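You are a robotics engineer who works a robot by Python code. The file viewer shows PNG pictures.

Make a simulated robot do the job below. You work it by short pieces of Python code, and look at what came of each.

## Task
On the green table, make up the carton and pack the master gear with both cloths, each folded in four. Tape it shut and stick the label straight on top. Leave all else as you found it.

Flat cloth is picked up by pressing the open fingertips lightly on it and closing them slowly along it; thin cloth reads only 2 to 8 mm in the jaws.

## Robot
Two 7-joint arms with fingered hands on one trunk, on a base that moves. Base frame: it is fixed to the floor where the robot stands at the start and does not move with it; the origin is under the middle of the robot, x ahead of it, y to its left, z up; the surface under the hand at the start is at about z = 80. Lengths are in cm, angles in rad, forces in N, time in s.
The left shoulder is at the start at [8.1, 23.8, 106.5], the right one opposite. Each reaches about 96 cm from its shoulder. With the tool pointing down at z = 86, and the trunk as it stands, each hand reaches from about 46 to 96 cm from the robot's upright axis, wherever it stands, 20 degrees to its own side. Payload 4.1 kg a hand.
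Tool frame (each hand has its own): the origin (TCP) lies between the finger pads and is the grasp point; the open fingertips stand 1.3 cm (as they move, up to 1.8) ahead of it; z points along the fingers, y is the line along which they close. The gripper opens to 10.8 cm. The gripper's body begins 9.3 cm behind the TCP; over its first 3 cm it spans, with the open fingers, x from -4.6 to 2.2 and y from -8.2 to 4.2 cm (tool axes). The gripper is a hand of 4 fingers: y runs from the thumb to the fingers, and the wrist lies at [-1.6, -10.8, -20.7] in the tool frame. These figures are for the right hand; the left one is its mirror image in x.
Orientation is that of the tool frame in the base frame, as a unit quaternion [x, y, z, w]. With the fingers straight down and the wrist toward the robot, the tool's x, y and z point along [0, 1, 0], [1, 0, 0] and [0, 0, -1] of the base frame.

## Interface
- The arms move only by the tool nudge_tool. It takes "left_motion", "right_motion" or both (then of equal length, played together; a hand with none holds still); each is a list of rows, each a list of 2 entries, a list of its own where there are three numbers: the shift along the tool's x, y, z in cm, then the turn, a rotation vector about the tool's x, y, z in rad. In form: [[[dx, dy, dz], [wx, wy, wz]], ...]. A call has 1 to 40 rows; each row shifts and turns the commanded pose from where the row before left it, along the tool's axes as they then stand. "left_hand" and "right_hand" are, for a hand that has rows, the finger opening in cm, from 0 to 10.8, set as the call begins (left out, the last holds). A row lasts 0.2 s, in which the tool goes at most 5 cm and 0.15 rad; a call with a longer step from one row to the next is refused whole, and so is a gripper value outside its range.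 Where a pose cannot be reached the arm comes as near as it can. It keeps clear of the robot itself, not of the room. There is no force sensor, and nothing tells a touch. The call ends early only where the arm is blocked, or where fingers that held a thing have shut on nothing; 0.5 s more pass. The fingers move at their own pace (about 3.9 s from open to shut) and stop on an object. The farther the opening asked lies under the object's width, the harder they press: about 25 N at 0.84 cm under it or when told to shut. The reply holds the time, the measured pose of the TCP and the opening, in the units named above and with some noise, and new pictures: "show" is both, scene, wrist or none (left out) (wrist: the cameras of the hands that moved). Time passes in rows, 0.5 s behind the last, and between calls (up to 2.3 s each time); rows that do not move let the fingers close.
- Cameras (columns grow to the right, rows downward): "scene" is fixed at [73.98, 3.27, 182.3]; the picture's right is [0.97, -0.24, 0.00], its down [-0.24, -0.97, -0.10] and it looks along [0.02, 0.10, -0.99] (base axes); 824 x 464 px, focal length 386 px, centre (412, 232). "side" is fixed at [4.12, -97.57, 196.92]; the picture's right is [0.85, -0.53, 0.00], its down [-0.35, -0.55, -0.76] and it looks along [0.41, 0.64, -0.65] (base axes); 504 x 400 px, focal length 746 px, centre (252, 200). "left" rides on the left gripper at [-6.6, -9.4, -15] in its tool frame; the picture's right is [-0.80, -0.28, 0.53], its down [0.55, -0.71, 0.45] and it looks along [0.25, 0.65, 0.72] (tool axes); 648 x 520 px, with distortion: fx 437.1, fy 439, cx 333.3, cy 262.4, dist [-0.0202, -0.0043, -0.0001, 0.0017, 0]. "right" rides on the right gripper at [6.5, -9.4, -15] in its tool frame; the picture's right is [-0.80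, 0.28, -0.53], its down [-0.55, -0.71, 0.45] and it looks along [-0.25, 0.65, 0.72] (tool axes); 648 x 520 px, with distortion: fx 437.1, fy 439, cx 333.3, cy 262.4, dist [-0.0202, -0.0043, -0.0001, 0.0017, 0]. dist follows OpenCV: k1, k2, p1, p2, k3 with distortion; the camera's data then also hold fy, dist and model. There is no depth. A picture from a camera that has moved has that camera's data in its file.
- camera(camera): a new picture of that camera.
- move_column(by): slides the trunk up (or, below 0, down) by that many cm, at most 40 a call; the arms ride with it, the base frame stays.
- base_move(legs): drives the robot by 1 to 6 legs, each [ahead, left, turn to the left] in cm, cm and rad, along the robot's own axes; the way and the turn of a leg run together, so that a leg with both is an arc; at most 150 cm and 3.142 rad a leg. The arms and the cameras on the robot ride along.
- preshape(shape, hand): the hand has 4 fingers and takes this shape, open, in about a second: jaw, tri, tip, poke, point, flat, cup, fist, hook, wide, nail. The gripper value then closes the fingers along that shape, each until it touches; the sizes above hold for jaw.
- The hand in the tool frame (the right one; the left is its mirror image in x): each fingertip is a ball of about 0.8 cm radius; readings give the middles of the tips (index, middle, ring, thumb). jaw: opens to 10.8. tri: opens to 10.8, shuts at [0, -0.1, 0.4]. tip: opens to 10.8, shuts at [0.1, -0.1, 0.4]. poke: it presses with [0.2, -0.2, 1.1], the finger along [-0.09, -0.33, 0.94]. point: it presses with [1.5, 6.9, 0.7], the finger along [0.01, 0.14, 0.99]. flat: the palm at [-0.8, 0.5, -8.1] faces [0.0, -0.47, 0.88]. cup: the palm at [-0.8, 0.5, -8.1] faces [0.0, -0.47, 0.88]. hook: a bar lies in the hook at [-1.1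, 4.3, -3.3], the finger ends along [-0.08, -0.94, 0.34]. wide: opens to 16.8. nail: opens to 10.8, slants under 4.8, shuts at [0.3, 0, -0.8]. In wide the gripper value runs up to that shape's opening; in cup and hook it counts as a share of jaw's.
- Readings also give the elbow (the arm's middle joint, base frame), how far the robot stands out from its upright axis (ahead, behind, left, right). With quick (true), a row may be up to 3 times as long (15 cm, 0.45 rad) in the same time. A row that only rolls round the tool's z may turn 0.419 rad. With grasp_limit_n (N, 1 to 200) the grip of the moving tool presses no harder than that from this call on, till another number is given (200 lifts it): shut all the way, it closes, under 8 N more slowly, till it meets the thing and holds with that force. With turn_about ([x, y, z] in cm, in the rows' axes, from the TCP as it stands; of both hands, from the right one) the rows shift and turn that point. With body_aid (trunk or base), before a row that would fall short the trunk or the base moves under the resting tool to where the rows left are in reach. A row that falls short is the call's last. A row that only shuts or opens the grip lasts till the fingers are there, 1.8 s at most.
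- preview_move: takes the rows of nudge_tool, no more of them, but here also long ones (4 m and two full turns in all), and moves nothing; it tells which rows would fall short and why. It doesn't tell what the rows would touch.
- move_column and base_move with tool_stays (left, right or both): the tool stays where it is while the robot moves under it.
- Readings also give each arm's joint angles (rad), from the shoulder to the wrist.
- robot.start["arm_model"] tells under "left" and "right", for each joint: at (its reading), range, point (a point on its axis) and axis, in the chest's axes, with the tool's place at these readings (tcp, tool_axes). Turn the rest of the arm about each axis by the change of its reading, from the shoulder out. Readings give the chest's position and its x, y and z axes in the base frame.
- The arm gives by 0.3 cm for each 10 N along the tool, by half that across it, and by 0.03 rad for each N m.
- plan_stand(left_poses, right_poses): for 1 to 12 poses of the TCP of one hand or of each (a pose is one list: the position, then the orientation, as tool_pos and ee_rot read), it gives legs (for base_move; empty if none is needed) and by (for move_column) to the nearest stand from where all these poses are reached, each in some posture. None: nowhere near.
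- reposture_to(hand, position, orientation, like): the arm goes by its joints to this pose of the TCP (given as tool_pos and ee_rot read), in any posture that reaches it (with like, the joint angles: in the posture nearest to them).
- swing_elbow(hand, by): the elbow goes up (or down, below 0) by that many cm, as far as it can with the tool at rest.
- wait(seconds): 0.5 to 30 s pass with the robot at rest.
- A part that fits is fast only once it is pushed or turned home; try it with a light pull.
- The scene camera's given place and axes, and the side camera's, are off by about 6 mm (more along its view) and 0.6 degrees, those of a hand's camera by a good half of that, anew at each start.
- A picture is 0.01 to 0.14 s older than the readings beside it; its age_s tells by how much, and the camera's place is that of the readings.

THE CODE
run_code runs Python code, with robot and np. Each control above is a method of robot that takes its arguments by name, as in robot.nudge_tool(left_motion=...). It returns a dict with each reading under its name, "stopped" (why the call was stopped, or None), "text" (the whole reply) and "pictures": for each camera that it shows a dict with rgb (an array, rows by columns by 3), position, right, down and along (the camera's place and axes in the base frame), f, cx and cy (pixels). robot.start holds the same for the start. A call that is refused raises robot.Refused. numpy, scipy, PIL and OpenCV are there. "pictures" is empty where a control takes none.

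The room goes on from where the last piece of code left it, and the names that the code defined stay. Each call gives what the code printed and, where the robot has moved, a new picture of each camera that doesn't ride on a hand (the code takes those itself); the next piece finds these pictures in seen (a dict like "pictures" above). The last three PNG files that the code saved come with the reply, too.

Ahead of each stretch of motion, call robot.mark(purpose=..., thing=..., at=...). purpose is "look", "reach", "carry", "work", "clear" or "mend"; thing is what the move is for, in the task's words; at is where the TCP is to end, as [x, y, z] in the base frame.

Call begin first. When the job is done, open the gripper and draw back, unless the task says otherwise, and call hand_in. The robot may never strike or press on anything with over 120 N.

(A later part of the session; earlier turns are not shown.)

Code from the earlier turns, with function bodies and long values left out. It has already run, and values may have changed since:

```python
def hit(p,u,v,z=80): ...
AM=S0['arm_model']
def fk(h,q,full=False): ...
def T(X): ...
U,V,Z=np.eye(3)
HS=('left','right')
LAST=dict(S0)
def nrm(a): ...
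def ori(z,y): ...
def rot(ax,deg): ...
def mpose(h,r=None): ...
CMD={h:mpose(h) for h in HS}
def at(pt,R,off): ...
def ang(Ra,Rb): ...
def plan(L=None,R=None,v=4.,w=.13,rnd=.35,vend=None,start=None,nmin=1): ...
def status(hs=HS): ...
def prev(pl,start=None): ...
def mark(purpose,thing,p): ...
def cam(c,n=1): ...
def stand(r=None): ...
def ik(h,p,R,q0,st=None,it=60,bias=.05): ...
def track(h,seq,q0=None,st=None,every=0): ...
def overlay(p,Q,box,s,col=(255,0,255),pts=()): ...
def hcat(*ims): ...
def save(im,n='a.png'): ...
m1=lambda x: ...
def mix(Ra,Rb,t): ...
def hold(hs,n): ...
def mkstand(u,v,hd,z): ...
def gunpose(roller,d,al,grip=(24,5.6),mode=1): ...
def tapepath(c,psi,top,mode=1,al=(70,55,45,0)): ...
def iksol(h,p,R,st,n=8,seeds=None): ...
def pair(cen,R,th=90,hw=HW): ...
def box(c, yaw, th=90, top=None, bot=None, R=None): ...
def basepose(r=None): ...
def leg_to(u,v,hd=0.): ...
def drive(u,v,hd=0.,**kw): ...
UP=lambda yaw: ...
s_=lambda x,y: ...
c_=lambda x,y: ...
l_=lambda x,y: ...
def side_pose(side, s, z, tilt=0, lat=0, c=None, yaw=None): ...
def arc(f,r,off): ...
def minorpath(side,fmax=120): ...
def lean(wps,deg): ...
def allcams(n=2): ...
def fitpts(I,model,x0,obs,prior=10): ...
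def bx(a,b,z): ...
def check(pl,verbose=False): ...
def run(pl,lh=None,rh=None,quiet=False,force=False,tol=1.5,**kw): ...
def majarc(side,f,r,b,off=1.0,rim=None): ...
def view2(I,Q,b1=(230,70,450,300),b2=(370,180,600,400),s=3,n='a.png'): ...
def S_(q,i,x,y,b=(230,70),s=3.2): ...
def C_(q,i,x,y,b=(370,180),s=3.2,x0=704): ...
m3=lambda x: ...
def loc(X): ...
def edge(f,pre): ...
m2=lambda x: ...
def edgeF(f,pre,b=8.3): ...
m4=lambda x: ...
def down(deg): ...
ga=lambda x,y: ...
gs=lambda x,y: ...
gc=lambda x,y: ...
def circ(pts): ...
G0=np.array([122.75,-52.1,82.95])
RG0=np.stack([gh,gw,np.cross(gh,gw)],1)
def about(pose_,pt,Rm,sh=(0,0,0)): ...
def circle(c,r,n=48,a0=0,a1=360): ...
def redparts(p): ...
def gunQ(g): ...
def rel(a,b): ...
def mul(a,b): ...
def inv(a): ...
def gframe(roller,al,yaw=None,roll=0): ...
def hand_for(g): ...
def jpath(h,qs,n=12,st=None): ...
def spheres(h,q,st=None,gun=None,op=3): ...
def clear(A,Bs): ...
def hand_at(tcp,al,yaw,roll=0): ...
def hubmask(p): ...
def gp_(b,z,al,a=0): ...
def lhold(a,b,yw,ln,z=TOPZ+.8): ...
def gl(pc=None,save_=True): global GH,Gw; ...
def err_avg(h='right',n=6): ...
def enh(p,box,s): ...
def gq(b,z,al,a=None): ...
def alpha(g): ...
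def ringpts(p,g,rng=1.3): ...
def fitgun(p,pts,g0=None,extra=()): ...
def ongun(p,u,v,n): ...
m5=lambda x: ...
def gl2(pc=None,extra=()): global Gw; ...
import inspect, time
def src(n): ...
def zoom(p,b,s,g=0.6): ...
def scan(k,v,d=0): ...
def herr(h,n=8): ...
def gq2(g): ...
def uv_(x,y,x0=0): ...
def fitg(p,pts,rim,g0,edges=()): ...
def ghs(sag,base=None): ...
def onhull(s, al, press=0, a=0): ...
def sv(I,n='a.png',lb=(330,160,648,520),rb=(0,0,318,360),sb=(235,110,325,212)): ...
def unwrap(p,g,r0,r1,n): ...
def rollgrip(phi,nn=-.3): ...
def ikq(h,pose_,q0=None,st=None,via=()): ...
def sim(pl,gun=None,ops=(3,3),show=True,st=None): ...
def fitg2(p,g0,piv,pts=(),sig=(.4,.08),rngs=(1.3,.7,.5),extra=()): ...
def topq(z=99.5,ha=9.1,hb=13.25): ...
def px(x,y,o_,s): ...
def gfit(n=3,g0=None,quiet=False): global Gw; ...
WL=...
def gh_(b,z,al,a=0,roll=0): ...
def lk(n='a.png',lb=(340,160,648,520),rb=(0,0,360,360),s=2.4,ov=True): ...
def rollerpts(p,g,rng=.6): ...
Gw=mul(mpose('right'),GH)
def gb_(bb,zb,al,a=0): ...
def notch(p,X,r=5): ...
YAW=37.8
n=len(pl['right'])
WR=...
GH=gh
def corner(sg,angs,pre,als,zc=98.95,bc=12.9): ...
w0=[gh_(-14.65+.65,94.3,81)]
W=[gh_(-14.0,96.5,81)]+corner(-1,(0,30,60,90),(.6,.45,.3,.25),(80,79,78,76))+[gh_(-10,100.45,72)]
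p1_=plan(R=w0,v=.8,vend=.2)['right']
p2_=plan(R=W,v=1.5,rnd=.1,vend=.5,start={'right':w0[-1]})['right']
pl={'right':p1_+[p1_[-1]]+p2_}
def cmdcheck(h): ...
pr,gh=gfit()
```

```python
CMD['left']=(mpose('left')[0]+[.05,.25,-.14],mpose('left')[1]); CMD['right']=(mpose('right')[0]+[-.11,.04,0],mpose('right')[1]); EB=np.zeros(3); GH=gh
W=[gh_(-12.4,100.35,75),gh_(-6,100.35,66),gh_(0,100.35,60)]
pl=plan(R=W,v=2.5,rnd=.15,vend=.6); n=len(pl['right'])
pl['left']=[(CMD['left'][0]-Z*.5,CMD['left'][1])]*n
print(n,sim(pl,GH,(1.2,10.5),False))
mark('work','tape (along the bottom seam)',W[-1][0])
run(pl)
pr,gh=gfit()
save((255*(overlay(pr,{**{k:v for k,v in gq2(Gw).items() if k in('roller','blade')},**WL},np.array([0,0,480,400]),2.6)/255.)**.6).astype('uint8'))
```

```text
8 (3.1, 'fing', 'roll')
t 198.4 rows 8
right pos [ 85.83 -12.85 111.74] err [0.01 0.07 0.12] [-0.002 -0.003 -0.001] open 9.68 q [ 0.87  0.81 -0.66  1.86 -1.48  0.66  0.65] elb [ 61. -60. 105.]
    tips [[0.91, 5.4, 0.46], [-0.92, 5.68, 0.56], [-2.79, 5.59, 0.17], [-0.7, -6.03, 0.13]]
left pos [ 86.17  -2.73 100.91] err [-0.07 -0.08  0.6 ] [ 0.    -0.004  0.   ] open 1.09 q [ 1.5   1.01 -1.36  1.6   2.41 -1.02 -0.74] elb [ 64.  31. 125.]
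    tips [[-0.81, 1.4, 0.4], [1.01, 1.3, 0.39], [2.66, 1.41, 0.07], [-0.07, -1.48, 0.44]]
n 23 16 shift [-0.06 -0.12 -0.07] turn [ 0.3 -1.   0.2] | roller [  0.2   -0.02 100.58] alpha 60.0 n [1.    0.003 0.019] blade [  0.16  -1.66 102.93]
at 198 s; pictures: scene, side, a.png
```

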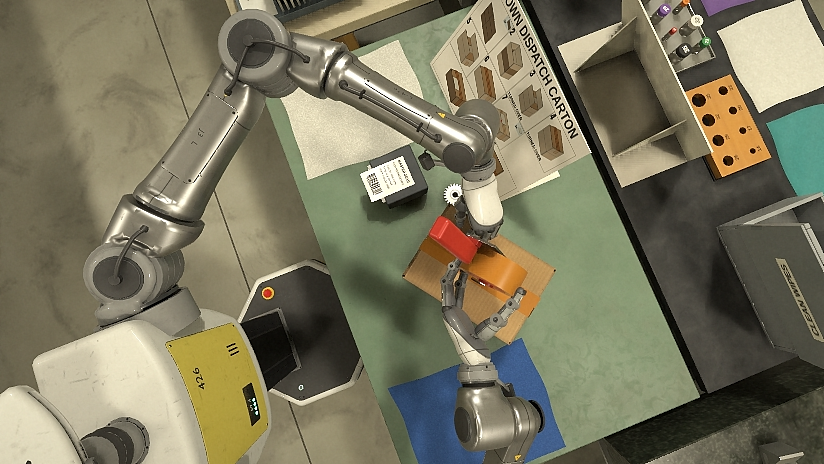

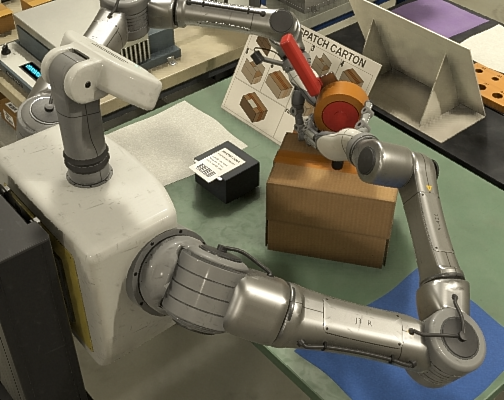

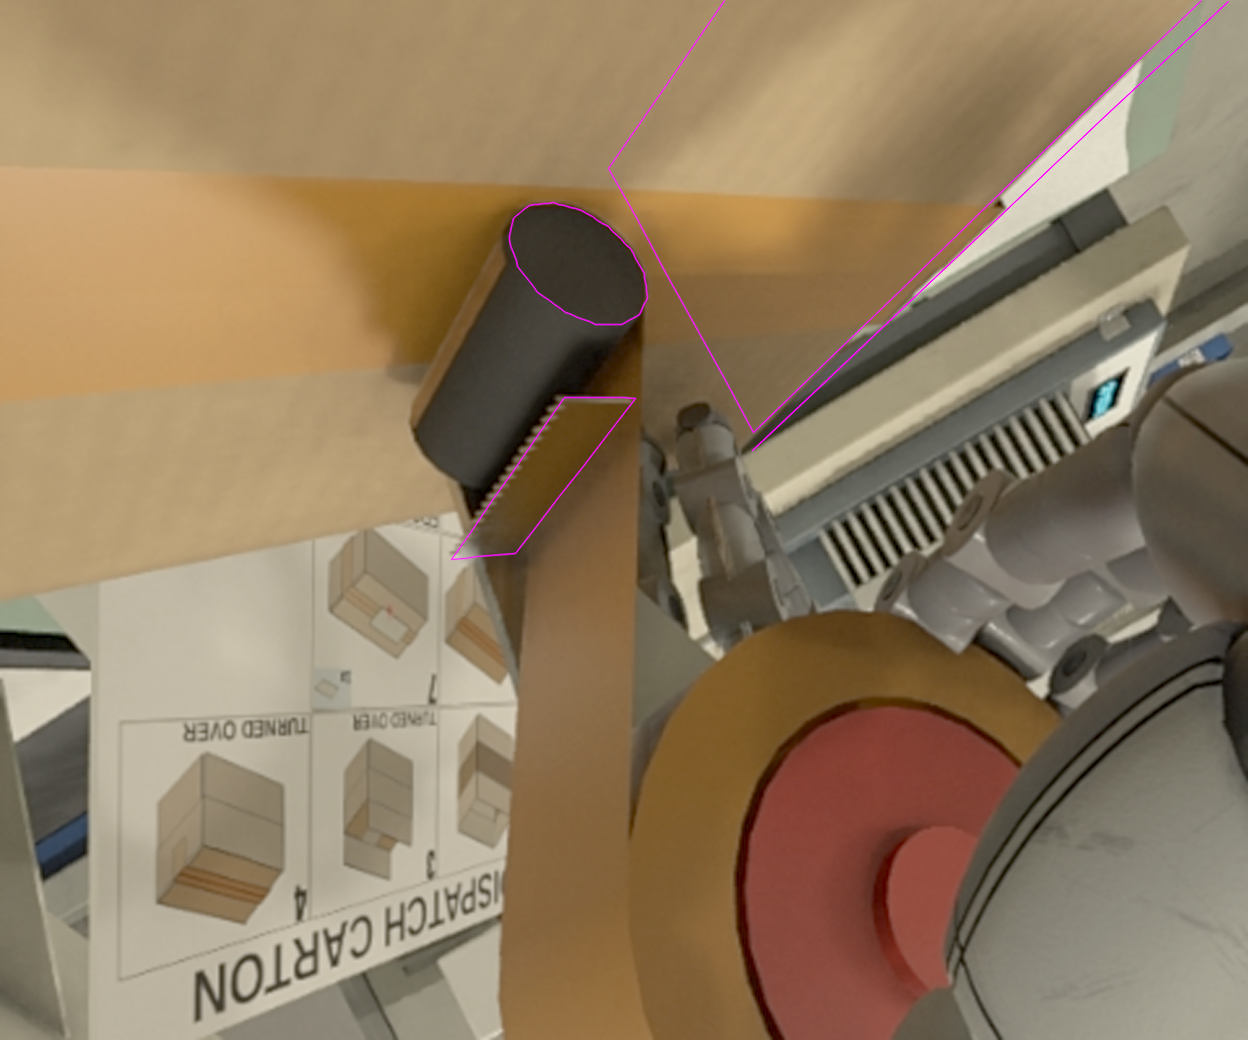

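```python
W=[gh_(6,100.35,55),gh_(12.2,100.35,48)]+corner(1,(90,60,30,0),(.35,.4,.5,.6),(47,45,43,42))+[gh_(14.05,96,42),gh_(14.05,93.4,42)]
p1_=plan(R=W[:2],v=3,rnd=.15,vend=1)['right']; p2_=plan(R=W[2:],v=1.4,rnd=.1,vend=.4,start={'right':W[1]})['right']
W3=[gb_(13.0,96.0,50),gb_(12.9,96.1,55.5)]; p3_=plan(R=W3,v=1.6,w=.08,vend=.3,start={'right':W[-1]})['right']
pl={'right':p1_+p2_+p3_}; print(len(p1_),len(p2_),len(p3_),sim(pl,GH,(1.2,10.5),False))
mark('work','tape (finish the bottom seam and cut)',W3[-1][0])
run(pl); status(['left'])
W=[gh_(18.5,96,58)]
mark('clear','tape gun (draw it off the cut)',W[-1][0])
run(plan(R=W,v=2.5))
pr,gh=gfit(); I=allcams(3)
save(hcat(zoom(I['left'],(400,280,648,520),3.6,.5),zoom(I['right'],(0,0,360,360),2.4,.5)),'a.png')
```

```text
6 9 5 (0.5, 'fing', 'roller')
t 202.9 rows 20
right pos [ 76.43  -0.64 104.86] err [-0.05  0.24 -0.02] [0.002 0.003 0.002] open 9.67 q [ 0.94  0.6  -0.86  2.07 -2.21  0.7   1.28] elb [ 64. -52. 102.]
    tips [[0.87, 5.64, 0.41], [-0.94, 5.92, 0.55], [-2.58, 5.79, 0.12], [-0.74, -5.71, 0.22]]
left pos [ 86.2   -2.74 100.86] err [-0.04 -0.09  0.55] [-0.004 -0.004  0.001] open 1.21 q [ 1.5   1.01 -1.36  1.6   2.41 -1.01 -0.74] elb [ 64.  31. 125.]
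    tips [[-0.81, 1.4, 0.4], [1.01, 1.3, 0.39], [2.66, 1.41, 0.07], [0.0, -1.3, 0.37]]
t 205.1 rows 4
right pos [ 74.29   2.12 107.26] err [ 0.05  0.11 -0.  ] [-0.002  0.003 -0.005] open 9.7 q [ 0.95  0.49 -0.81  2.11 -2.29  0.82  1.39] elb [ 65. -49. 101.]
    tips [[0.94, 5.61, 0.46], [-0.8, 5.87, 0.54], [-2.58, 5.79, 0.12], [-0.74, -5.71, 0.22]]
n 25 16 shift [ 0.13 -0.   -0.13] turn [0.7 1.5 0.5] | roller [-0.26 18.6  95.88] alpha 58.6 n [ 0.999 -0.029 -0.02 ] blade [-0.26 17.02 98.26]
at 205 s; pictures: scene, side, a.png
```

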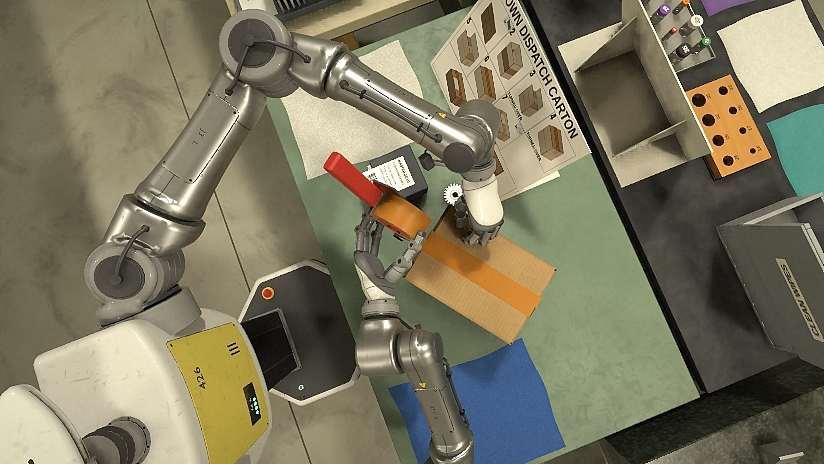

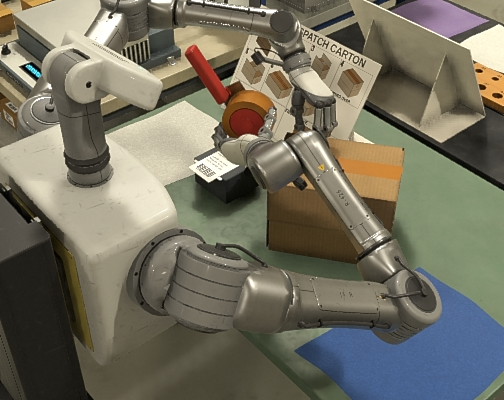

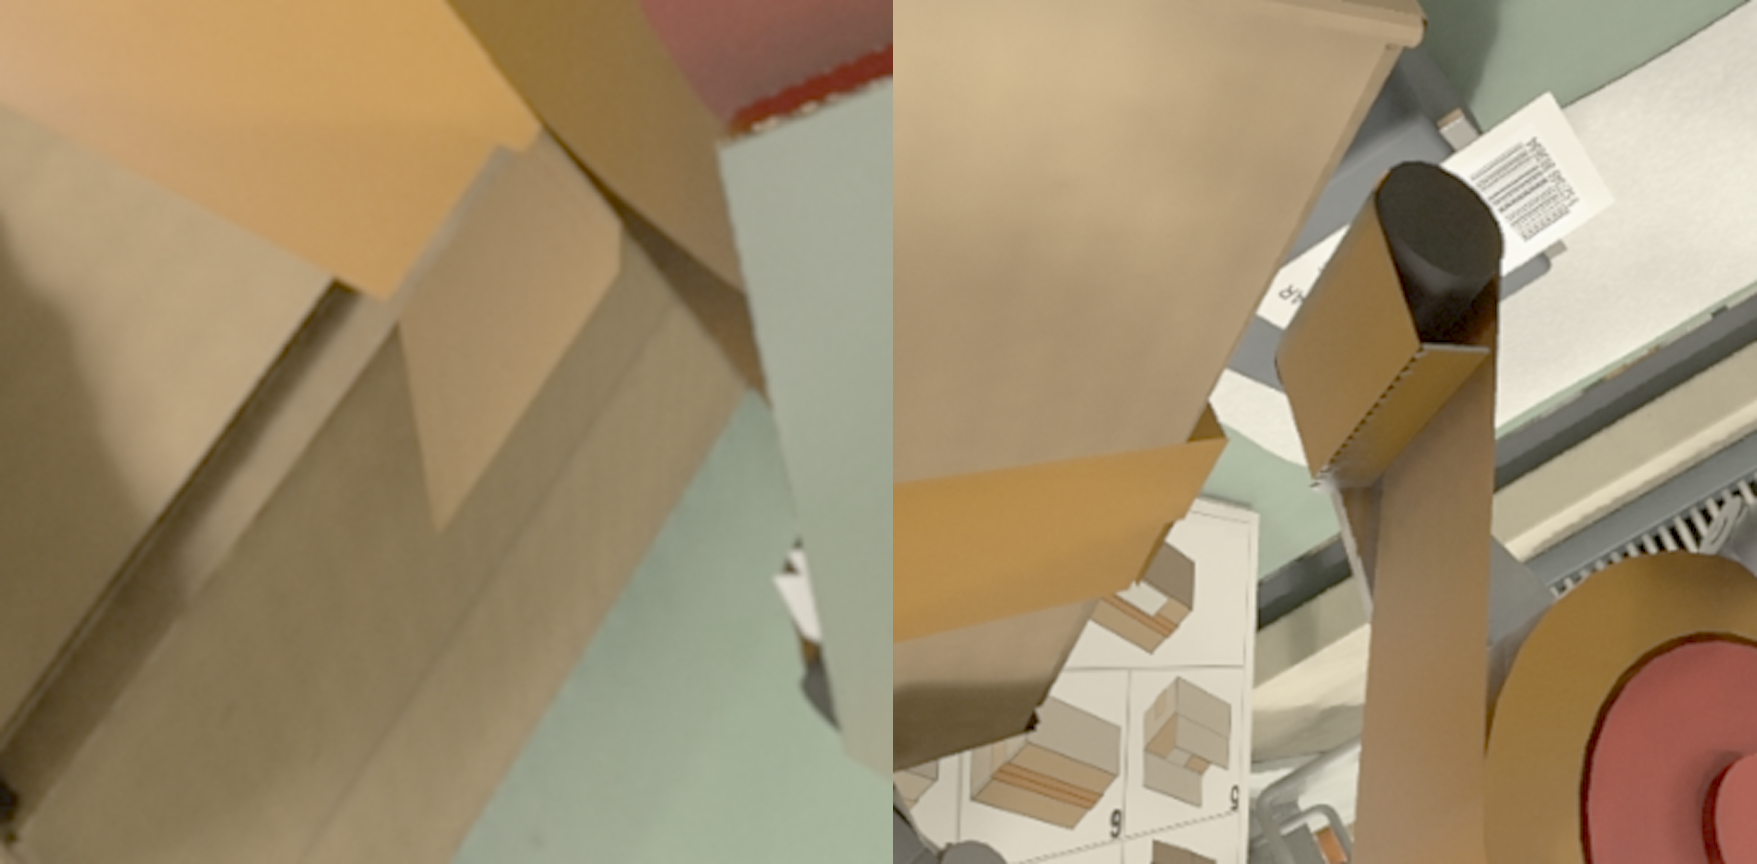

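```python
GH=gh
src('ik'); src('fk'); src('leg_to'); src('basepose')
print(LAST['stands out'],LAST['trunk travel left (down, up)'],basepose(),stand()[0])
for h in HS:
    q=np.array(LAST[h+'_joint angles']); 
    for j4 in(.25,.6,2.2,2.4):
        q[3]=j4; p_,R_,pts,ax=fk(h,q); print(h,j4,'shoulder',pts[1].round(1),'wrist dist',np.linalg.norm(pts[5]-pts[1]).round(1))
print('roll home',G0+RG0@[10.45,6.05,0])
t=time.time(); iksol('right',*CMD['right'],stand(),n=4); print(time.time()-t)
```

```text
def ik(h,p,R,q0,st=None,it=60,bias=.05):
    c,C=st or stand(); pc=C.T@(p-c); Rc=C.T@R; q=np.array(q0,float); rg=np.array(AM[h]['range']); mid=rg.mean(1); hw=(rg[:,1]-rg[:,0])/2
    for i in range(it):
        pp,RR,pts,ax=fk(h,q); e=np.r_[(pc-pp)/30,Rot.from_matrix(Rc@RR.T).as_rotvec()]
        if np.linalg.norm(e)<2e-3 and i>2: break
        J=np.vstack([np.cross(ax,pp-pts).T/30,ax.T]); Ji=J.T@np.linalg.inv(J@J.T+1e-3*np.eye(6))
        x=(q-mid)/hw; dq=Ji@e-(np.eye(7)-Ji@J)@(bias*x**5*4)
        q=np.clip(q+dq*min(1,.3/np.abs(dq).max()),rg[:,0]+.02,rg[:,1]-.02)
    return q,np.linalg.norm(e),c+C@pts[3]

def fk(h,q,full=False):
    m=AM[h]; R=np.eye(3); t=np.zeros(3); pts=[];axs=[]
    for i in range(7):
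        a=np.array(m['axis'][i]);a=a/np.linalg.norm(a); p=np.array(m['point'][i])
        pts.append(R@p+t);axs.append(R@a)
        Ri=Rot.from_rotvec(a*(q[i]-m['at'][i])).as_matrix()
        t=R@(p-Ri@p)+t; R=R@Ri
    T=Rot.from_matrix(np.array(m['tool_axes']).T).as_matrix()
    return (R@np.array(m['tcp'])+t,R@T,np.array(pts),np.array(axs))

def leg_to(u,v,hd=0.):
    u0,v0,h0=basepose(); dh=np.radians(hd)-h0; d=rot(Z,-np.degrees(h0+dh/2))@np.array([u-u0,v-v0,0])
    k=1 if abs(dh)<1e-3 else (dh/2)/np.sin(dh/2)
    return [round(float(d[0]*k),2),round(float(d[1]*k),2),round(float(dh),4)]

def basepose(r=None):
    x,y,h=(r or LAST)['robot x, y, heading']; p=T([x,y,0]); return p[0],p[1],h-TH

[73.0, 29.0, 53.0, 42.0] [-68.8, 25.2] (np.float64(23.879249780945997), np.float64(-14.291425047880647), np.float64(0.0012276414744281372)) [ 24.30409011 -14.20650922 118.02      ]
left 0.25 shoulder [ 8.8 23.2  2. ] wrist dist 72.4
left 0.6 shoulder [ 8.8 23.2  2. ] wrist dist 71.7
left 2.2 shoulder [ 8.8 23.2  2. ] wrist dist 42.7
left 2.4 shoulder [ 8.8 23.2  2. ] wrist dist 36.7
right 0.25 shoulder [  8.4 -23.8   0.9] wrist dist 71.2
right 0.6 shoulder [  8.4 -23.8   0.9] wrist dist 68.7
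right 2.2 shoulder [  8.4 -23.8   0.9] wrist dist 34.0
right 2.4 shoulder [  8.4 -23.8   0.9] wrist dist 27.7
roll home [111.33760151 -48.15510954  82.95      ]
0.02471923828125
at 205 s; pictures: none, as the robot has not moved
```

```python
def rgrip2(phi,tilt=0):
    y=np.array([np.cos(np.radians(phi)),np.sin(np.radians(phi)),0]); R=ori(Z,y)@rot(U,tilt)
    return at([10.45,6.05,-.2],R,[-.9,0,.25])
def seqposes(c,yaw,ph,top=91.):
    f=lambda b,z,al:mul(gframe(np.array([c[0],c[1],z])+rot(Z,yaw)@V*b,al,yaw),ph)
    return [f(-14.6,top-5.2,81),f(-13,top+1.2,76),f(0,top+1.2,60),f(13,top+1.2,47),f(14.6,top-6,42),f(14.6,top-6,56)]
def path(h,poses,q0,st,n=4):
    q=q0; mm=9; ez=999; rg=np.array(AM[h]['range'])
    for a,b in zip(poses[:-1],poses[1:]):
        k=max(n,int(ang(a[1],b[1])/.2))
        for t in np.linspace(0,1,k+1)[1:]:
            q,e,el=ik(h,a[0]*(1-t)+b[0]*t,mix(a[1],b[1],t),q,st,it=25)
            if e>.02: return -e,q,ez
            mm=min(mm,np.minimum(q-rg[:,0],rg[:,1]-q).min()); ez=min(ez,el[2])
    return mm,q,ez
rs=np.random.RandomState(1); out=[]; t=time.time()
while time.time()-t<50:
    bu,bv,hd,cz=rs.uniform(24,33),rs.uniform(-35,-12),rs.uniform(-20,5),rs.uniform(108,122)
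    st=mkstand(bu,bv,hd,cz); phi_=rs.choice([90,120]); ph=rgrip2(phi_)
    hp=mul((G0,RG0),ph); s=iksol('right',*hp,st,n=1)
    if not s or s[0][0]<.25: continue
    for k in range(4):
        c=(rs.uniform(78,98),rs.uniform(-24,-6)); yaw=rs.uniform(25,100)
        P_=seqposes(c,yaw,ph); up=(hp[0]+[-6,0,14],hp[1])
        m,q,ez=path('right',[hp,up,(P_[0][0]+Z*6,P_[0][1])]+P_,s[0][1],st)
        if m>0: out.append((round(min(m,s[0][0]),2),round(ez),phi_,np.round([bu,bv,hd,cz,*c,yaw]).tolist(),q.round(1).tolist()))
out.sort(key=lambda x:-x[0]); print(len(out))
for o_ in out[:25]: print(o_)
```

```text
429
(np.float64(0.4), 78, np.int64(120), [31.0, -34.0, 2.0, 116.0, 93.0, -11.0, 91.0], [0.2, 0.0, -0.9, 2.0, -0.1, -0.6, 1.8])
(np.float64(0.4), 81, np.int64(120), [30.0, -32.0, -1.0, 119.0, 88.0, -7.0, 95.0], [0.2, 0.0, -1.0, 2.0, -0.1, -0.5, 1.7])
(np.float64(0.39), 77, np.int64(120), [31.0, -32.0, -1.0, 114.0, 91.0, -8.0, 95.0], [0.3, 0.0, -1.0, 2.1, 0.0, -0.6, 1.8])
(np.float64(0.37), 77, np.int64(120), [32.0, -30.0, -4.0, 114.0, 96.0, -13.0, 89.0], [0.3, 0.1, -0.9, 2.1, 0.0, -0.6, 1.8])
(np.float64(0.37), 76, np.int64(120), [33.0, -29.0, 3.0, 114.0, 95.0, -7.0, 88.0], [0.2, -0.0, -0.9, 2.1, -0.2, -0.6, 1.9])
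(np.float64(0.37), 78, np.int64(120), [31.0, -31.0, 2.0, 115.0, 98.0, -14.0, 89.0], [0.3, 0.1, -0.8, 2.1, 0.1, -0.6, 1.7])
(np.float64(0.37), 80, np.int64(120), [30.0, -24.0, 1.0, 119.0, 94.0, -9.0, 84.0], [0.1, 0.0, -0.8, 2.1, -0.1, -0.5, 1.7])
(np.float64(0.35), 76, np.int64(120), [31.0, -23.0, -2.0, 114.0, 97.0, -16.0, 71.0], [0.1, -0.0, -0.8, 2.1, -0.4, -0.6, 1.9])
(np.float64(0.34), 77, np.int64(120), [31.0, -23.0, -1.0, 115.0, 94.0, -6.0, 80.0], [0.2, -0.0, -0.9, 2.0, -0.3, -0.6, 1.9])
(np.float64(0.34), 78, np.int64(90), [32.0, -31.0, 5.0, 116.0, 94.0, -10.0, 85.0], [0.1, -0.1, -0.8, 2.0, -0.0, -0.1, 1.1])
(np.float64(0.34), 74, np.int64(120), [32.0, -32.0, 1.0, 111.0, 91.0, -7.0, 93.0], [0.3, -0.0, -1.0, 2.1, -0.2, -0.7, 1.9])
(np.float64(0.33), 80, np.int64(120), [30.0, -31.0, -3.0, 116.0, 95.0, -16.0, 94.0], [0.3, 0.2, -0.8, 2.1, 0.3, -0.5, 1.6])
(np.float64(0.33), 73, np.int64(90), [33.0, -31.0, 1.0, 111.0, 86.0, -7.0, 88.0], [0.0, -0.1, -1.1, 2.1, -0.4, -0.2, 1.4])
(np.float64(0.33), 76, np.int64(120), [31.0, -16.0, 1.0, 114.0, 96.0, -7.0, 70.0], [0.1, -0.1, -0.9, 2.1, -0.5, -0.6, 2.0])
(np.float64(0.33), 80, np.int64(120), [32.0, -24.0, -4.0, 118.0, 91.0, -15.0, 72.0], [-0.1, -0.1, -1.0, 2.1, -0.6, -0.5, 1.9])
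(np.float64(0.33), 80, np.int64(120), [31.0, -33.0, 4.0, 118.0, 97.0, -18.0, 85.0], [0.1, 0.1, -0.8, 2.1, -0.1, -0.5, 1.7])
(np.float64(0.33), 75, np.int64(120), [29.0, -31.0, -1.0, 113.0, 95.0, -20.0, 79.0], [0.2, 0.0, -0.8, 2.1, -0.2, -0.6, 1.9])
(np.float64(0.33), 74, np.int64(120), [28.0, -32.0, -0.0, 112.0, 94.0, -23.0, 72.0], [0.2, -0.0, -0.8, 2.1, -0.4, -0.7, 2.0])
(np.float64(0.33), 75, np.int64(120), [29.0, -22.0, -2.0, 112.0, 96.0, -15.0, 68.0], [0.2, -0.1, -0.9, 2.1, -0.5, -0.7, 2.0])
(np.float64(0.33), 75, np.int64(120), [28.0, -29.0, 3.0, 114.0, 86.0, -9.0, 81.0], [0.1, -0.1, -1.0, 2.1, -0.5, -0.7, 2.0])
(np.float64(0.33), 80, np.int64(120), [31.0, -23.0, -1.0, 118.0, 88.0, -9.0, 76.0], [-0.1, -0.1, -1.0, 2.1, -0.6, -0.5, 1.9])
(np.float64(0.32), 74, np.int64(120), [29.0, -22.0, 1.0, 112.0, 96.0, -16.0, 65.0], [0.2, -0.1, -0.8, 2.1, -0.6, -0.7, 2.0])
(np.float64(0.32), 74, np.int64(90), [33.0, -29.0, 2.0, 112.0, 90.0, -7.0, 94.0], [0.2, 0.1, -0.9, 2.1, 0.0, -0.2, 1.2])
(np.float64(0.32), 75, np.int64(120), [30.0, -21.0, 2.0, 113.0, 97.0, -20.0, 59.0], [0.1, -0.1, -0.8, 2.1, -0.7, -0.7, 2.1])
(np.float64(0.31), 79, np.int64(120), [32.0, -29.0, -8.0, 117.0, 79.0, -9.0, 82.0], [-0.2, -0.1, -1.3, 2.1, -0.7, -0.5, 1.9])
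at 205 s; pictures: none, as the robot has not moved
```

```python
def lying(roll_uv,hd,z=82.95):
    h=rot(Z,hd)@U; R=np.stack([h,np.cross(-Z,h),-Z],1); return np.array([*roll_uv,z])-R@[10.45,6.05,0],R
GT=lying((108,-35),295); print(GT[0],GT[0]+GT[1]@[29,3.6,0])
hT=mul(GT,inv(GH)); hov=(hT[0]+[-5,0,22],hT[1])
for m,q in iksol('right',*hT,stand(),n=10)[:6]: print(round(m,2),q.round(2))
qT=iksol('right',*hov,stand(),n=1)[0][1]; print('hov',qT.round(2))
def gpts(hp,gh=None):
    g=mul(hp,gh or GH); return np.array([g[0]+g[1]@v for v in ([-1,0,2.6],[-1,0,-2.6],[29,3.6,0],[10.45,11.5,2.6],[18,7.5,2.9],[10.45,11.5,-2.6])])
for nm,mid in(('L',gh_(12,110,62,-1)),('M',gh_(-8,112,62,-1))):
    qM=ikq('right',mid)[0]; print(nm,qM.round(2))
    c,C=stand()
    for t in np.linspace(0,1,9):
        q=qM*(1-t)+qT*t; p_,R_,pts,_=fk('right',q); hp=(c+C@p_,C@R_); G_=gpts(hp)
        print('  ',hp[0].round(0),'z',hp[1][:,2].round(1),'y',hp[1][:,1].round(1),'gun min z',G_[:,2].min().round(0),'elbow',(c+C@pts[3]).round(0),clear(spheres('left',np.array(LAST['left_joint angles'])),spheres('right',q,gun=GH,op=10)))
```

```text
[109.06680128 -22.97224314  82.95      ] [118.06002283 -50.77659471  82.95      ]
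1.07 [ 1.13  0.67 -1.19  1.16  1.03 -0.79  0.33]
0.99 [ 1.03  0.58 -0.92  1.14  0.9  -0.93  0.2 ]
0.96 [ 1.    0.56 -0.85  1.13  0.86 -0.96  0.17]
0.95 [ 0.99  0.54 -0.81  1.13  0.84 -0.98  0.15]
0.89 [ 0.96  0.49 -0.69  1.11  0.77 -1.03  0.09]
0.88 [ 0.96  0.48 -0.67  1.11  0.76 -1.04  0.08]
hov [ 1.19  0.79 -0.77  1.53  1.03 -1.33  0.34]
L [ 1.12  0.68 -0.62  2.02 -1.82  0.8   1.24]
   [ 78.  -4. 121.] z [0.7 0.7 0.1] y [-0.5  0.7 -0.5] gun min z 109.0 elbow [ 67. -54. 110.] (4.6, 'hand', 'roller')
   [ 76.  -4. 128.] z [0.7 0.7 0.2] y [-0.7  0.7 -0.2] gun min z 116.0 elbow [ 67. -54. 110.] (6.3, 'cam', 'roller')
   [ 79.  -6. 135.] z [0.7 0.7 0.2] y [-0.7  0.7  0.1] gun min z 125.0 elbow [ 67. -54. 111.] (9.3, 'cam', 'roller')
   [ 86. -10. 139.] z [0.8 0.5 0.2] y [-0.6  0.7  0.5] gun min z 133.0 elbow [ 67. -55. 111.] (12.2, 'wrist', 'roller')
   [ 95. -16. 139.] z [0.9 0.4 0. ] y [-0.3  0.6  0.7] gun min z 135.0 elbow [ 67. -55. 112.] (15.5, 'wrist', 'roller')
   [104. -22. 134.] z [ 0.9  0.2 -0.3] y [0.1 0.6 0.8] gun min z 128.0 elbow [ 66. -55. 112.] (20.0, 'wrist', 'roller')
   [108. -27. 125.] z [ 0.8  0.  -0.6] y [0.5 0.5 0.7] gun min z 119.0 elbow [ 66. -56. 113.] (23.1, 'hand', 'cam')
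   [108. -32. 114.] z [ 0.5 -0.  -0.9] y [0.8 0.4 0.4] gun min z 109.0 elbow [ 66. -56. 113.] (22.6, 'hand', 'roller')
   [103. -34. 105.] z [ 0.1 -0.1 -1. ] y [0.9 0.5 0. ] gun min z 102.0 elbow [ 66. -56. 114.] (19.9, 'fing', 'roller')
M [ 1.    0.9  -0.53  1.67 -1.15  0.85  0.47]
   [ 90. -20. 123.] z [0.7 0.7 0.1] y [-0.5  0.7 -0.5] gun min z 111.0 elbow [ 62. -62. 110.] (11.7, 'hand', 'roller')
   [ 92. -20. 131.] z [0.8 0.6 0.2] y [-0.5  0.8 -0.2] gun min z 119.0 elbow [ 62. -61. 111.] (12.2, 'hand', 'roller')
   [ 96. -23. 136.] z [0.9 0.4 0.3] y [-0.5  0.9  0.2] gun min z 126.0 elbow [ 63. -60. 111.] (17.8, 'hand', 'roller')
   [101. -26. 137.] z [1.  0.2 0.2] y [-0.3  0.8  0.5] gun min z 131.0 elbow [ 64. -60. 112.] (23.1, 'wrist', 'roller')
   [106. -30. 135.] z [ 1.   0.1 -0.1] y [-0.   0.7  0.7] gun min z 131.0 elbow [ 64. -59. 112.] (27.1, 'wrist', 'roller')
   [110. -33. 129.] z [ 0.9 -0.  -0.4] y [0.3 0.6 0.7] gun min z 123.0 elbow [ 65. -58. 112.] (28.6, 'hand', 'roller')
   [111. -35. 121.] z [ 0.7 -0.1 -0.7] y [0.6 0.5 0.6] gun min z 115.0 elbow [ 65. -58. 113.] (27.6, 'hand', 'cam')
   [109. -35. 112.] z [ 0.4 -0.1 -0.9] y [0.8 0.5 0.4] gun min z 108.0 elbow [ 66. -57. 113.] (24.7, 'hand', 'roller')
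   [103. -34. 105.] z [ 0.1 -0.1 -1. ] y [0.9 0.5 0. ] gun min z 102.0 elbow [ 66. -56. 114.] (19.9, 'fing', 'roller')
at 205 s; pictures: none, as the robot has not moved
```

```python
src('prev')
mid=gh_(12,110,62,-1); qM=ikq('right',mid)[0]; c,C=stand()
def oriq(t): return C@fk('right',qM*(1-t)+qT*t)[1]
W=[(CMD['right'][0]+[1,-1,8],mix(CMD['right'][1],oriq(0),.6)),(np.array([81,-9,121.]),oriq(.1)),(np.array([89,-17,123.]),oriq(.3)),(np.array([97,-25,122.]),oriq(.5)),(np.array([103,-31,116.]),oriq(.7)),(np.array([106,-34,106.]),oriq(.88)),(hT[0]+Z*9,hT[1]),(hT[0]+Z*2,hT[1])]
pl=plan(R=W,v=4.8,w=.145); print(len(pl['right'])); print(track('right',pl['right'],every=3)); 
print([round(gpts(hp)[:,2].min()) for hp in pl['right']]); print(sim(pl,GH,(1.2,10.5),False))
prev(pl)
```

```text
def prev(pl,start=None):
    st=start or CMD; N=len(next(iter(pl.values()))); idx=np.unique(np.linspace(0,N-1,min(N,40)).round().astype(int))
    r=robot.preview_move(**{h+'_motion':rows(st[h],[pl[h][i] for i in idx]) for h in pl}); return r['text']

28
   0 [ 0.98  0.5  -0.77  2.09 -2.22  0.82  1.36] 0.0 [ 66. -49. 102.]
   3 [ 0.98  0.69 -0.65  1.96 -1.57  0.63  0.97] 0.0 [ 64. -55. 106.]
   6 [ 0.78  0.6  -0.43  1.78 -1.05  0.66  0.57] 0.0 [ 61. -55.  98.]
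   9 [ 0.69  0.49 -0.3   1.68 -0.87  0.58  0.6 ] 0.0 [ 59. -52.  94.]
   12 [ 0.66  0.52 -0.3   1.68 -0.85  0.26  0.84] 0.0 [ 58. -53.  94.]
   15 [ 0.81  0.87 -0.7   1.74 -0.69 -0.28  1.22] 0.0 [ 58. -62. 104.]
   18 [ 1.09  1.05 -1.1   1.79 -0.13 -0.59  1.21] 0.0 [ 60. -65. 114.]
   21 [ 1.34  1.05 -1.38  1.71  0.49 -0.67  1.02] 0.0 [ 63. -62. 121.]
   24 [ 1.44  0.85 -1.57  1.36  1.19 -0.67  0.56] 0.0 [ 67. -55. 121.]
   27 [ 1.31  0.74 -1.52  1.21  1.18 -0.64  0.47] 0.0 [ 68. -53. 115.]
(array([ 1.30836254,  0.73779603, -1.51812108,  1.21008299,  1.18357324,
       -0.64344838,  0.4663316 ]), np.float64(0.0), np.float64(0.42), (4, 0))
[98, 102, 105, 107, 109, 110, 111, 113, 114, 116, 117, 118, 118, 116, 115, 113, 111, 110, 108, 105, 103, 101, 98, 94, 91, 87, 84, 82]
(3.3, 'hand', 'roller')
at 205 s; pictures: scene, side
```

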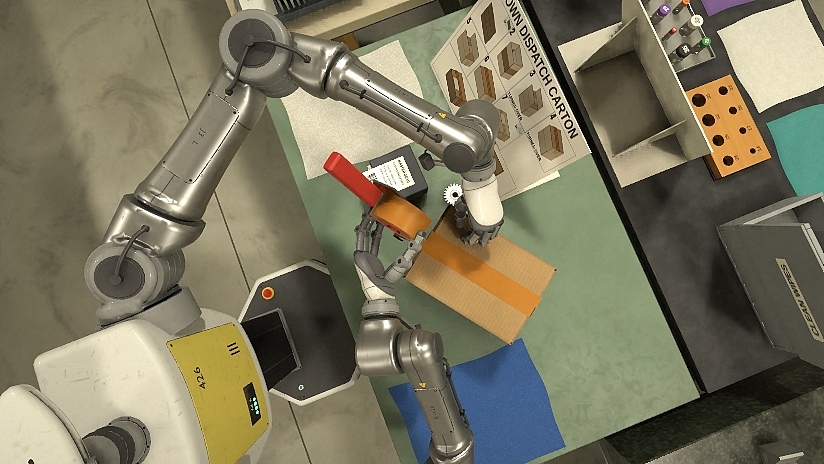

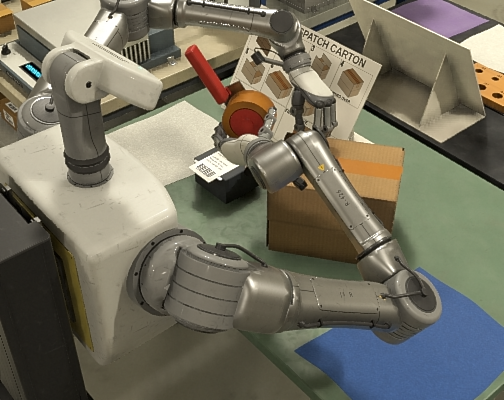

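```python
tx=prev(pl); print(tx[:400])
if tx.startswith('every row is in reach'):
    mark('carry','tape gun (park it behind the blue cloth)',W[-1][0])
    run(pl)
    pr,gh=gfit(); print('n',Gw[1][:,2].round(3),'roller',Gw[0].round(2), gpts(mpose('right'),gh)[:,2].round(1))
```

```text
every row is in reach
right fingertips at the last pose, as now bent (base frame): [[115.7, -15.8, 85.1], [116.9, -17.1, 85.2], [117.8, -18.6, 85.8], [107.3, -23.7, 85.4]]
t 211.9 rows 28
right pos [108.12 -34.24  85.62] err [0.13 0.06 0.14] [-0.003  0.     0.001] open 9.73 q [ 1.4   0.76 -1.7   1.24  1.24 -0.55  0.55] elb [ 68. -53. 118.]
    tips [[0.94, 5.61, 0.46], [-0.91, 5.82, 0.44], [-2.58, 5.79, 0.12], [-0.74, -5.71, 0.22]]
n 23 0 shift [-0.02 -0.15 -0.02] turn [ 0.6 -0.2 -0.7] | roller [ 11.42 -22.26  84.96] alpha 179.6 n [-0.014 -0.004 -1.   ] blade [  8.63 -22.9   85.  ]
n [-0.009 -0.012 -1.   ] roller [108.93 -22.99  84.96] [82.3 87.5 85.2 82.6 82.3 87.8]
at 212 s; pictures: scene, side
```

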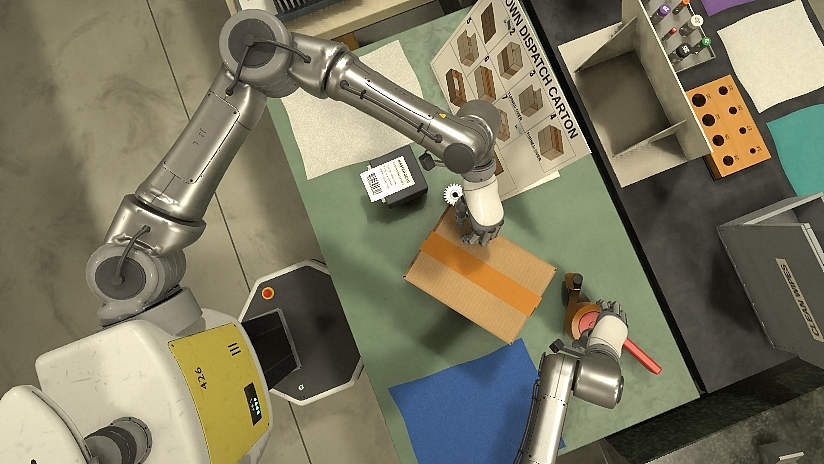

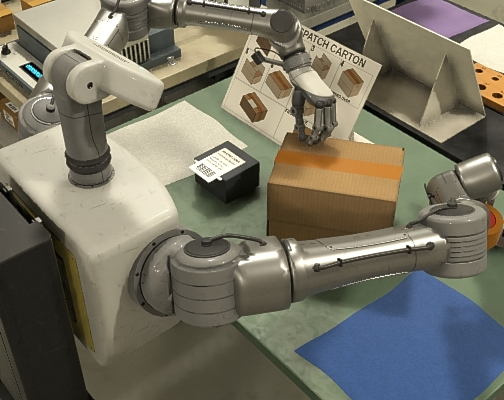

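```python
GH=gh
ps=cam('scene',6)
g_=[(405,277),(555,269),(511,343)]
uvs=[notch(ps,hit(ps,*uv,99.25),2) for uv in g_]; N3=[loc(hit(ps,*uv,99.25)) for uv in uvs]; print(N3)
pl_=cam('left',3); N4=loc(hit(pl_,400+12/3.6,280+800/3.6,99.25)); print(N4)
def ltips(op): return np.array([[-.95,op/2+.7,.42],[.98,op/2+.8,.42],[2.8,op/2+.85,0.],[.06*op,-op/2-.75,.28]])
def driver(op=8,t0=40,t1=-22,n=124):
    tp=ltips(op); nw=-V; r_=.8; R=ori(-V,-U); R=R@rot(V,t0); 
    if (R@Z)[2]>0: R=ori(-V,-U)@rot(V,-t0)
    for i in range(20):
        d=(tp@R.T)@nw; k=d[:3].argmax(); e=R@(tp[k]-tp[3]); ax=nrm(np.cross(e,nw)); R=rot(ax,-np.degrees((d[k]-d[3])/np.linalg.norm(e)))@R
    p=-(R@(tp[k]+tp[3])/2)+V*r_; out=[(p,R)]; mids=[np.zeros(3)]
    for i in range(n):
        P_=p+tp@R.T; d=P_@nw; k=(d[:3]+1e-4*np.array([2,1,0])).argmax(); e=nrm(P_[k]-P_[3]); e[1]=0
        sg=1 if (rot(e,1)@R@Z)[2]>(R@Z)[2] else -1
        p,R=about((p,R),P_[3]+nw*r_,rot(nrm(e),sg*(t0-t1)/n)); p=p+nw*(-r_-((p+R@tp[3])@nw))
        P_=p+tp@R.T; d=P_@nw; k=d[:3].argmax(); e=P_[k]-P_[3]; p,R=about((p,R),P_[3],rot(nrm(np.cross(e,nw)),-np.degrees((d[k]-d[3])/np.linalg.norm(e))))
        out.append((p,R)); mids.append((P_[k]+P_[3])/2-V*r_)
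    m=np.mean(mids,0)*[1,0,1]
    return [(p-m,R) for p,R in out],np.array(mids)-m
DR,mids=driver()
for i in range(0,125,20): p_,R_=DR[i]; print(i,p_.round(2),R_[:,2].round(2),R_[:,1].round(2),((p_+ltips(8)@R_.T)[:,1]-.8).round(2),mids[i].round(2))
```

```text
[array([-8.89, 13.27, 99.25]), array([  8.56, -13.25,  99.25]), array([ -9.55, -12.97,  99.25])]
[ 8.87 12.98 99.25]
0 [0.18 1.92 0.12] [-0.1  -0.78 -0.62] [-0.99  0.13 -0.  ] [1.97 0.79 0.   0.  ] [-0.02  0.    1.32]
20 [ 0.11  1.7  -0.19] [-0.07 -0.87 -0.48] [-1.    0.09 -0.02] [1.41 0.5  0.   0.  ] [-0.05 -0.    1.18]
40 [ 0.06  1.46 -0.46] [-0.04 -0.94 -0.33] [-1.    0.05 -0.03] [0.81 0.19 0.   0.  ] [-0.07  0.    1.04]
60 [ 0.03  1.26 -0.69] [-0.02 -0.99 -0.16] [-1.    0.02 -0.04] [0.3  0.   0.13 0.  ] [-0.03  0.   -0.03]
80 [ 0.03  1.15 -0.9 ] [-0.02 -1.    0.01] [-1.    0.02 -0.04] [-0.    0.03  0.48 -0.  ] [ 0.05 -0.   -1.13]
100 [ 0.07  1.19 -1.1 ] [-0.05 -0.98  0.18] [-1.    0.04 -0.05] [-0.    0.37  1.12 -0.  ] [ 0.08 -0.   -1.27]
120 [ 0.11  1.21 -1.31] [-0.08 -0.93  0.35] [-1.    0.07 -0.06] [0.   0.69 1.72 0.  ] [ 0.11  0.   -1.4 ]
at 212 s; pictures: none, as the robot has not moved
```

```python
BC_=bx(-.25,0,0)[:2]; YAW=36.8; A_=rot(Z,YAW)@U; B_=rot(Z,YAW)@V
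def boxd(c,lo,hi): return np.linalg.norm(np.maximum(0,np.maximum(np.array(lo)-c,c-np.array(hi))))
def cardd(c):
    o_=np.array([98.5,1.5,80]); e1=V; e2=nrm([15.5,0,26]); s=np.clip((c-o_)@e1,0,42); t=np.clip((c-o_)@e2,0,30.5); return np.linalg.norm(c-o_-s*e1-t*e2)
def envclear(S,gun=True):
    o_={'disp':min((boxd(c,[69.5,10.5,80],[85,23,87.5])-r,n) for c,r,n in S),'card':min((cardd(c)-r,n) for c,r,n in S),
        'table':min((boxd(c,[53,-62,76],[129,55,80])-r,n) for c,r,n in S)}
    if gun: o_['gun']=min((min(boxd(c,[102.5,-41,80],[114,-21.5,86.7]),boxd(c,[108,-52,80],[120,-38,85]))-r,n) for c,r,n in S)
    return {k:(round(float(v[0]),1),v[1]) for k,v in o_.items()}
def simenv(h,seq,op,q0=None,st=None,gun=True):
    q=np.array(LAST[h+'_joint angles']) if q0 is None else q0; best={}; rg=np.array(AM[h]['range']); mm=(9,); ee=0
    for i,(p_,R_) in enumerate(seq):
        q,e,el=ik(h,p_,R_,q,st); ee=max(ee,e); m=np.minimum(q-rg[:,0],rg[:,1]-q); mm=min(mm,(round(float(m.min()),2),int(m.argmin())+1,i))
        for k,v in envclear(spheres(h,q,st,op=op),gun).items():
            if k not in best or v[0]<best[k][0]: best[k]=(*v,i)
    print(h,'err',round(ee,3),'margin',mm,best,'q',q.round(2)); return q
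Z0=92.
def flip(c1,yaw1,pre=.4,N=31,zend=None):
    L=[];Rr=[]; c0_=np.array([*BC_,Z0]); ce=np.array([*c1,zend or 80+99.5-Z0])
    for i in range(N+1):
        s=i/N; th=180*s; yw=YAW+(yaw1-YAW)*s; Ry=rot(Z,yw); Rc=Ry@rot(V,-th)
        c=c0_*(1-s)+ce*s; c[2]=np.interp(s,[0,.2,.55,.8,1],[Z0+2,97.2,97,94.5,ce[2]+2.2])
        p_,R_=DR[int(round(s*(len(DR)-1)))]
        L.append((c+Rc@(p_+V*(13.45-pre)),Rc@R_))
        Rp=Ry@rot(U,50)@ori(-Z,rot(Z,-52)@U); Rr.append(at(c+Ry@V*-(13.45+.8-pre),Rp,[-.25,-2.3,.28]))
    return L,Rr
FL,FR=flip((84,-13),30)
print(FR[0][1].round(2),FL[0][1].round(2))
for dz in(0,6):
    st=(stand()[0]+[0,0,dz],stand()[1]); print('dz',dz)
    Ls=(FL[0][0]-Z*2,FL[0][1]); Le=(FL[-1][0]-Z*2.2,FL[-1][1])
    app=plan(L=[(CMD['left'][0]+Z*6+B_*3,CMD['left'][1]),(Ls[0]+B_*3+Z*9,mix(CMD['left'][1],Ls[1],.7)),(Ls[0]+B_*1.5,Ls[1]),Ls])['left']
    q=simenv('left',app,8,st=st); simenv('left',FL+[Le],8,q0=q,st=st)
    Rs=(FR[0][0]-Z*2,FR[0][1]); Re=(FR[-1][0]-Z*2.2,FR[-1][1])
    app=plan(R=[(hT[0]+Z*8,hT[1]),(Rs[0]-B_*5+Z*3,Rs[1]),Rs])['right']
    q=simenv('right',app[3:],3,st=st); simenv('right',FR+[Re],3,q0=q,st=st)
```

```text
[[ 0.39  0.8  -0.46]
 [ 0.79 -0.04  0.61]
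 [ 0.47 -0.6  -0.64]] [[ 0.31 -0.87  0.39]
 [-0.54 -0.49 -0.68]
 [ 0.78 -0.   -0.62]]
dz 0
left err 0.001 margin (0.41, 4, 10) {'disp': (6.1, 'thumb', 14), 'card': (19.6, 'thumb', 15), 'table': (10.2, 'fing', 15), 'gun': (24.3, 'fing', 0)} q [ 0.56  0.93 -0.43  2.    2.03 -1.3  -2.08]
left err 0.019 margin (0.02, 4, 10) {'disp': (1.5, 'hand', 32), 'card': (18.1, 'fing', 32), 'table': (5.4, 'fing', 32), 'gun': (30.5, 'fing', 32)} q [ 1.1   1.08 -2.09  2.21 -0.76 -1.31 -2.77]
right err 0.0 margin (0.89, 6, 7) {'disp': (34.4, 'thumb', 10), 'card': (23.8, 'fing', 10), 'table': (6.9, 'fing', 10), 'gun': (2.7, 'fing', 9)} q [ 1.28  0.77 -1.23  1.35  1.75 -1.06  1.17]
right err 0.0 margin (0.85, 6, 9) {'disp': (34.7, 'thumb', 0), 'card': (24.1, 'fing', 0), 'table': (2.4, 'fing', 32), 'gun': (3.5, 'fing', 32)} q [ 1.07  0.84 -1.11  1.57  1.5  -1.03  1.41]
dz 6
left err 0.001 margin (0.43, 4, 10) {'disp': (6.1, 'thumb', 14), 'card': (19.6, 'thumb', 15), 'table': (10.2, 'fing', 15), 'gun': (24.3, 'fing', 0)} q [ 0.52  0.89 -0.51  1.94  1.97 -1.27 -2.2 ]
left err 0.0 margin (0.08, 4, 11) {'disp': (1.5, 'hand', 32), 'card': (18.1, 'fing', 32), 'table': (5.4, 'fing', 32), 'gun': (30.5, 'fing', 32)} q [ 0.95  1.01 -2.02  2.05 -0.83 -1.27 -2.75]
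right err 0.0 margin (0.94, 3, 0) {'disp': (34.4, 'thumb', 10), 'card': (23.8, 'fing', 10), 'table': (6.9, 'fing', 10), 'gun': (2.7, 'fing', 9)} q [ 1.2   0.71 -1.24  1.28  1.7  -1.01  1.12]
right err 0.0 margin (0.91, 6, 6) {'disp': (34.7, 'thumb', 0), 'card': (24.1, 'fing', 0), 'table': (2.4, 'fing', 32), 'gun': (3.5, 'fing', 32)} q [ 0.99  0.77 -1.1   1.48  1.43 -0.99  1.35]
at 212 s; pictures: none, as the robot has not moved
```

```python
DR,mids=driver(8,40,-30)
def flip(c1,yaw1,pre=.4,N=32,zend=None,zs=None):
    L=[];Rr=[]; c0_=np.array([*BC_,Z0]); ce=np.array([*c1,zend or 80+99.5-Z0]); cs=[]
    from scipy.interpolate import PchipInterpolator
    fz=PchipInterpolator([0,.15,.35,.55,.75,.9,1],zs or [Z0+5,101.5,105,105,101,95.5,ce[2]+3])
    for i in range(N+1):
        s=i/N; th=180*s; yw=YAW+(yaw1-YAW)*s; Ry=rot(Z,yw); Rc=Ry@rot(V,th)
        c=c0_*(1-s)+ce*s; c[2]=fz(s); cs.append((c,Rc))
        p_,R_=DR[int(round(s*(len(DR)-1)))]
        L.append((c+Rc@(p_+V*(13.45-pre)),Rc@R_))
        Rp=Ry@rot(U,50)@ori(-Z,rot(Z,-52)@U); Rr.append(at(c+Ry@V*-(13.45+.8-pre),Rp,[-.25,-2.3,.28]))
    return L,Rr,cs
for yaw1,c1_ in((30,(84,-13.5)),(25,(85,-13.5))):
  FL,FR,cs=flip(c1_,yaw1)
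  print('carton min z',[round(min((c+Rc@[a,0,z])[2] for a in(-9.3,9.3) for z in(7.5,-12)),1) for c,Rc in cs[::3]])
  for dz in(0,6):
    st=(stand()[0]+[0,0,dz],stand()[1]); print('dz',dz)
    Ls=(FL[0][0]-Z*5,FL[0][1]); Le=(FL[-1][0]-Z*3,FL[-1][1])
    app=plan(L=[(CMD['left'][0]+Z*6+B_*3,CMD['left'][1]),(Ls[0]+B_*3+Z*9,mix(CMD['left'][1],Ls[1],.7)),(Ls[0]+B_*1.5,Ls[1]),Ls])['left']
    q=simenv('left',app,8,st=st); simenv('left',FL+[Le],8,q0=q,st=st)
    Rs=(FR[0][0]-Z*5,FR[0][1]); Re=(FR[-1][0]-Z*3,FR[-1][1])
    app=plan(R=[(hT[0]+Z*8,hT[1]),(Rs[0]-B_*5+Z*3,Rs[1]),Rs])['right']
    q=track('right',app,st=st)[0]; simenv('right',FR+[Re],3,q0=q,st=st)
```

```text
carton min z [np.float64(85.0), np.float64(85.9), np.float64(87.2), np.float64(89.6), np.float64(91.8), np.float64(94.6), np.float64(94.4), np.float64(91.8), np.float64(89.1), np.float64(86.8), np.float64(84.6)]
dz 0
left err 0.001 margin (0.41, 4, 10) {'disp': (6.3, 'thumb', 14), 'card': (19.7, 'thumb', 15), 'table': (10.3, 'fing', 15), 'gun': (24.3, 'fing', 0)} q [ 0.57  0.93 -0.43  2.01  2.03 -1.3  -2.08]
left err 0.001 margin (0.05, 4, 25) {'disp': (-0.7, 'wrist', 16), 'card': (18.4, 'fing', 33), 'table': (1.4, 'fore', 13), 'gun': (30.1, 'fing', 33)} q [-0.15  0.05 -0.37  2.35 -0.12 -1.    1.28]
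right err 0.0 margin (0.75, 6, 10) {'disp': (35.2, 'thumb', 33), 'card': (24.5, 'fing', 0), 'table': (2.4, 'fing', 33), 'gun': (3.5, 'fing', 33)} q [ 1.08  0.85 -1.13  1.57  1.52 -1.01  1.4 ]
dz 6
left err 0.001 margin (0.43, 4, 10) {'disp': (6.3, 'thumb', 14), 'card': (19.7, 'thumb', 15), 'table': (10.3, 'fing', 15), 'gun': (24.3, 'fing', 0)} q [ 0.52  0.9  -0.5   1.94  1.98 -1.27 -2.19]
left err 0.001 margin (0.15, 4, 25) {'disp': (-0.7, 'wrist', 16), 'card': (18.4, 'fing', 33), 'table': (4.8, 'fore', 15), 'gun': (30.1, 'fing', 33)} q [-0.24 -0.04 -0.31  2.23 -0.05 -0.81  1.12]
right err 0.0 margin (0.81, 6, 9) {'disp': (35.2, 'thumb', 33), 'card': (24.5, 'fing', 0), 'table': (2.4, 'fing', 33), 'gun': (3.5, 'fing', 33)} q [ 1.    0.78 -1.13  1.48  1.45 -0.97  1.34]
carton min z [np.float64(85.0), np.float64(85.9), np.float64(87.2), np.float64(89.6), np.float64(91.8), np.float64(94.6), np.float64(94.4), np.float64(91.8), np.float64(89.1), np.float64(86.8), np.float64(84.6)]
dz 0
left err 0.001 margin (0.41, 4, 10) {'disp': (6.3, 'thumb', 14), 'card': (19.7, 'thumb', 15), 'table': (10.3, 'fing', 15), 'gun': (24.3, 'fing', 0)} q [ 0.57  0.93 -0.43  2.01  2.03 -1.3  -2.08]
left err 0.0 margin (0.08, 4, 26) {'disp': (-0.9, 'wrist', 17), 'card': (16.2, 'fing', 33), 'table': (0.9, 'fore', 14), 'gun': (28.8, 'fing', 33)} q [-0.08  0.09 -0.28  2.32  0.07 -1.02  1.18]
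right err 0.0 margin (0.76, 6, 10) {'disp': (35.4, 'thumb', 0), 'card': (24.5, 'fing', 0), 'table': (2.4, 'fing', 33), 'gun': (3.9, 'fing', 33)} q [ 1.07  0.89 -1.15  1.62  1.46 -0.98  1.53]
dz 6
left err 0.001 margin (0.43, 4, 10) {'disp': (6.3, 'thumb', 14), 'card': (19.7, 'thumb', 15), 'table': (10.3, 'fing', 15), 'gun': (24.3, 'fing', 0)} q [ 0.52  0.9  -0.5   1.94  1.98 -1.27 -2.19]
left err 0.0 margin (0.18, 4, 27) {'disp': (-0.9, 'wrist', 17), 'card': (16.2, 'fing', 33), 'table': (4.5, 'fore', 16), 'gun': (28.8, 'fing', 33)} q [-0.16  0.01 -0.24  2.2   0.13 -0.85  1.02]
right err 0.0 margin (0.82, 6, 10) {'disp': (35.4, 'thumb', 0), 'card': (24.5, 'fing', 0), 'table': (2.4, 'fing', 33), 'gun': (3.9, 'fing', 33)} q [ 0.98  0.82 -1.14  1.54  1.39 -0.94  1.47]
at 212 s; pictures: none, as the robot has not moved
```

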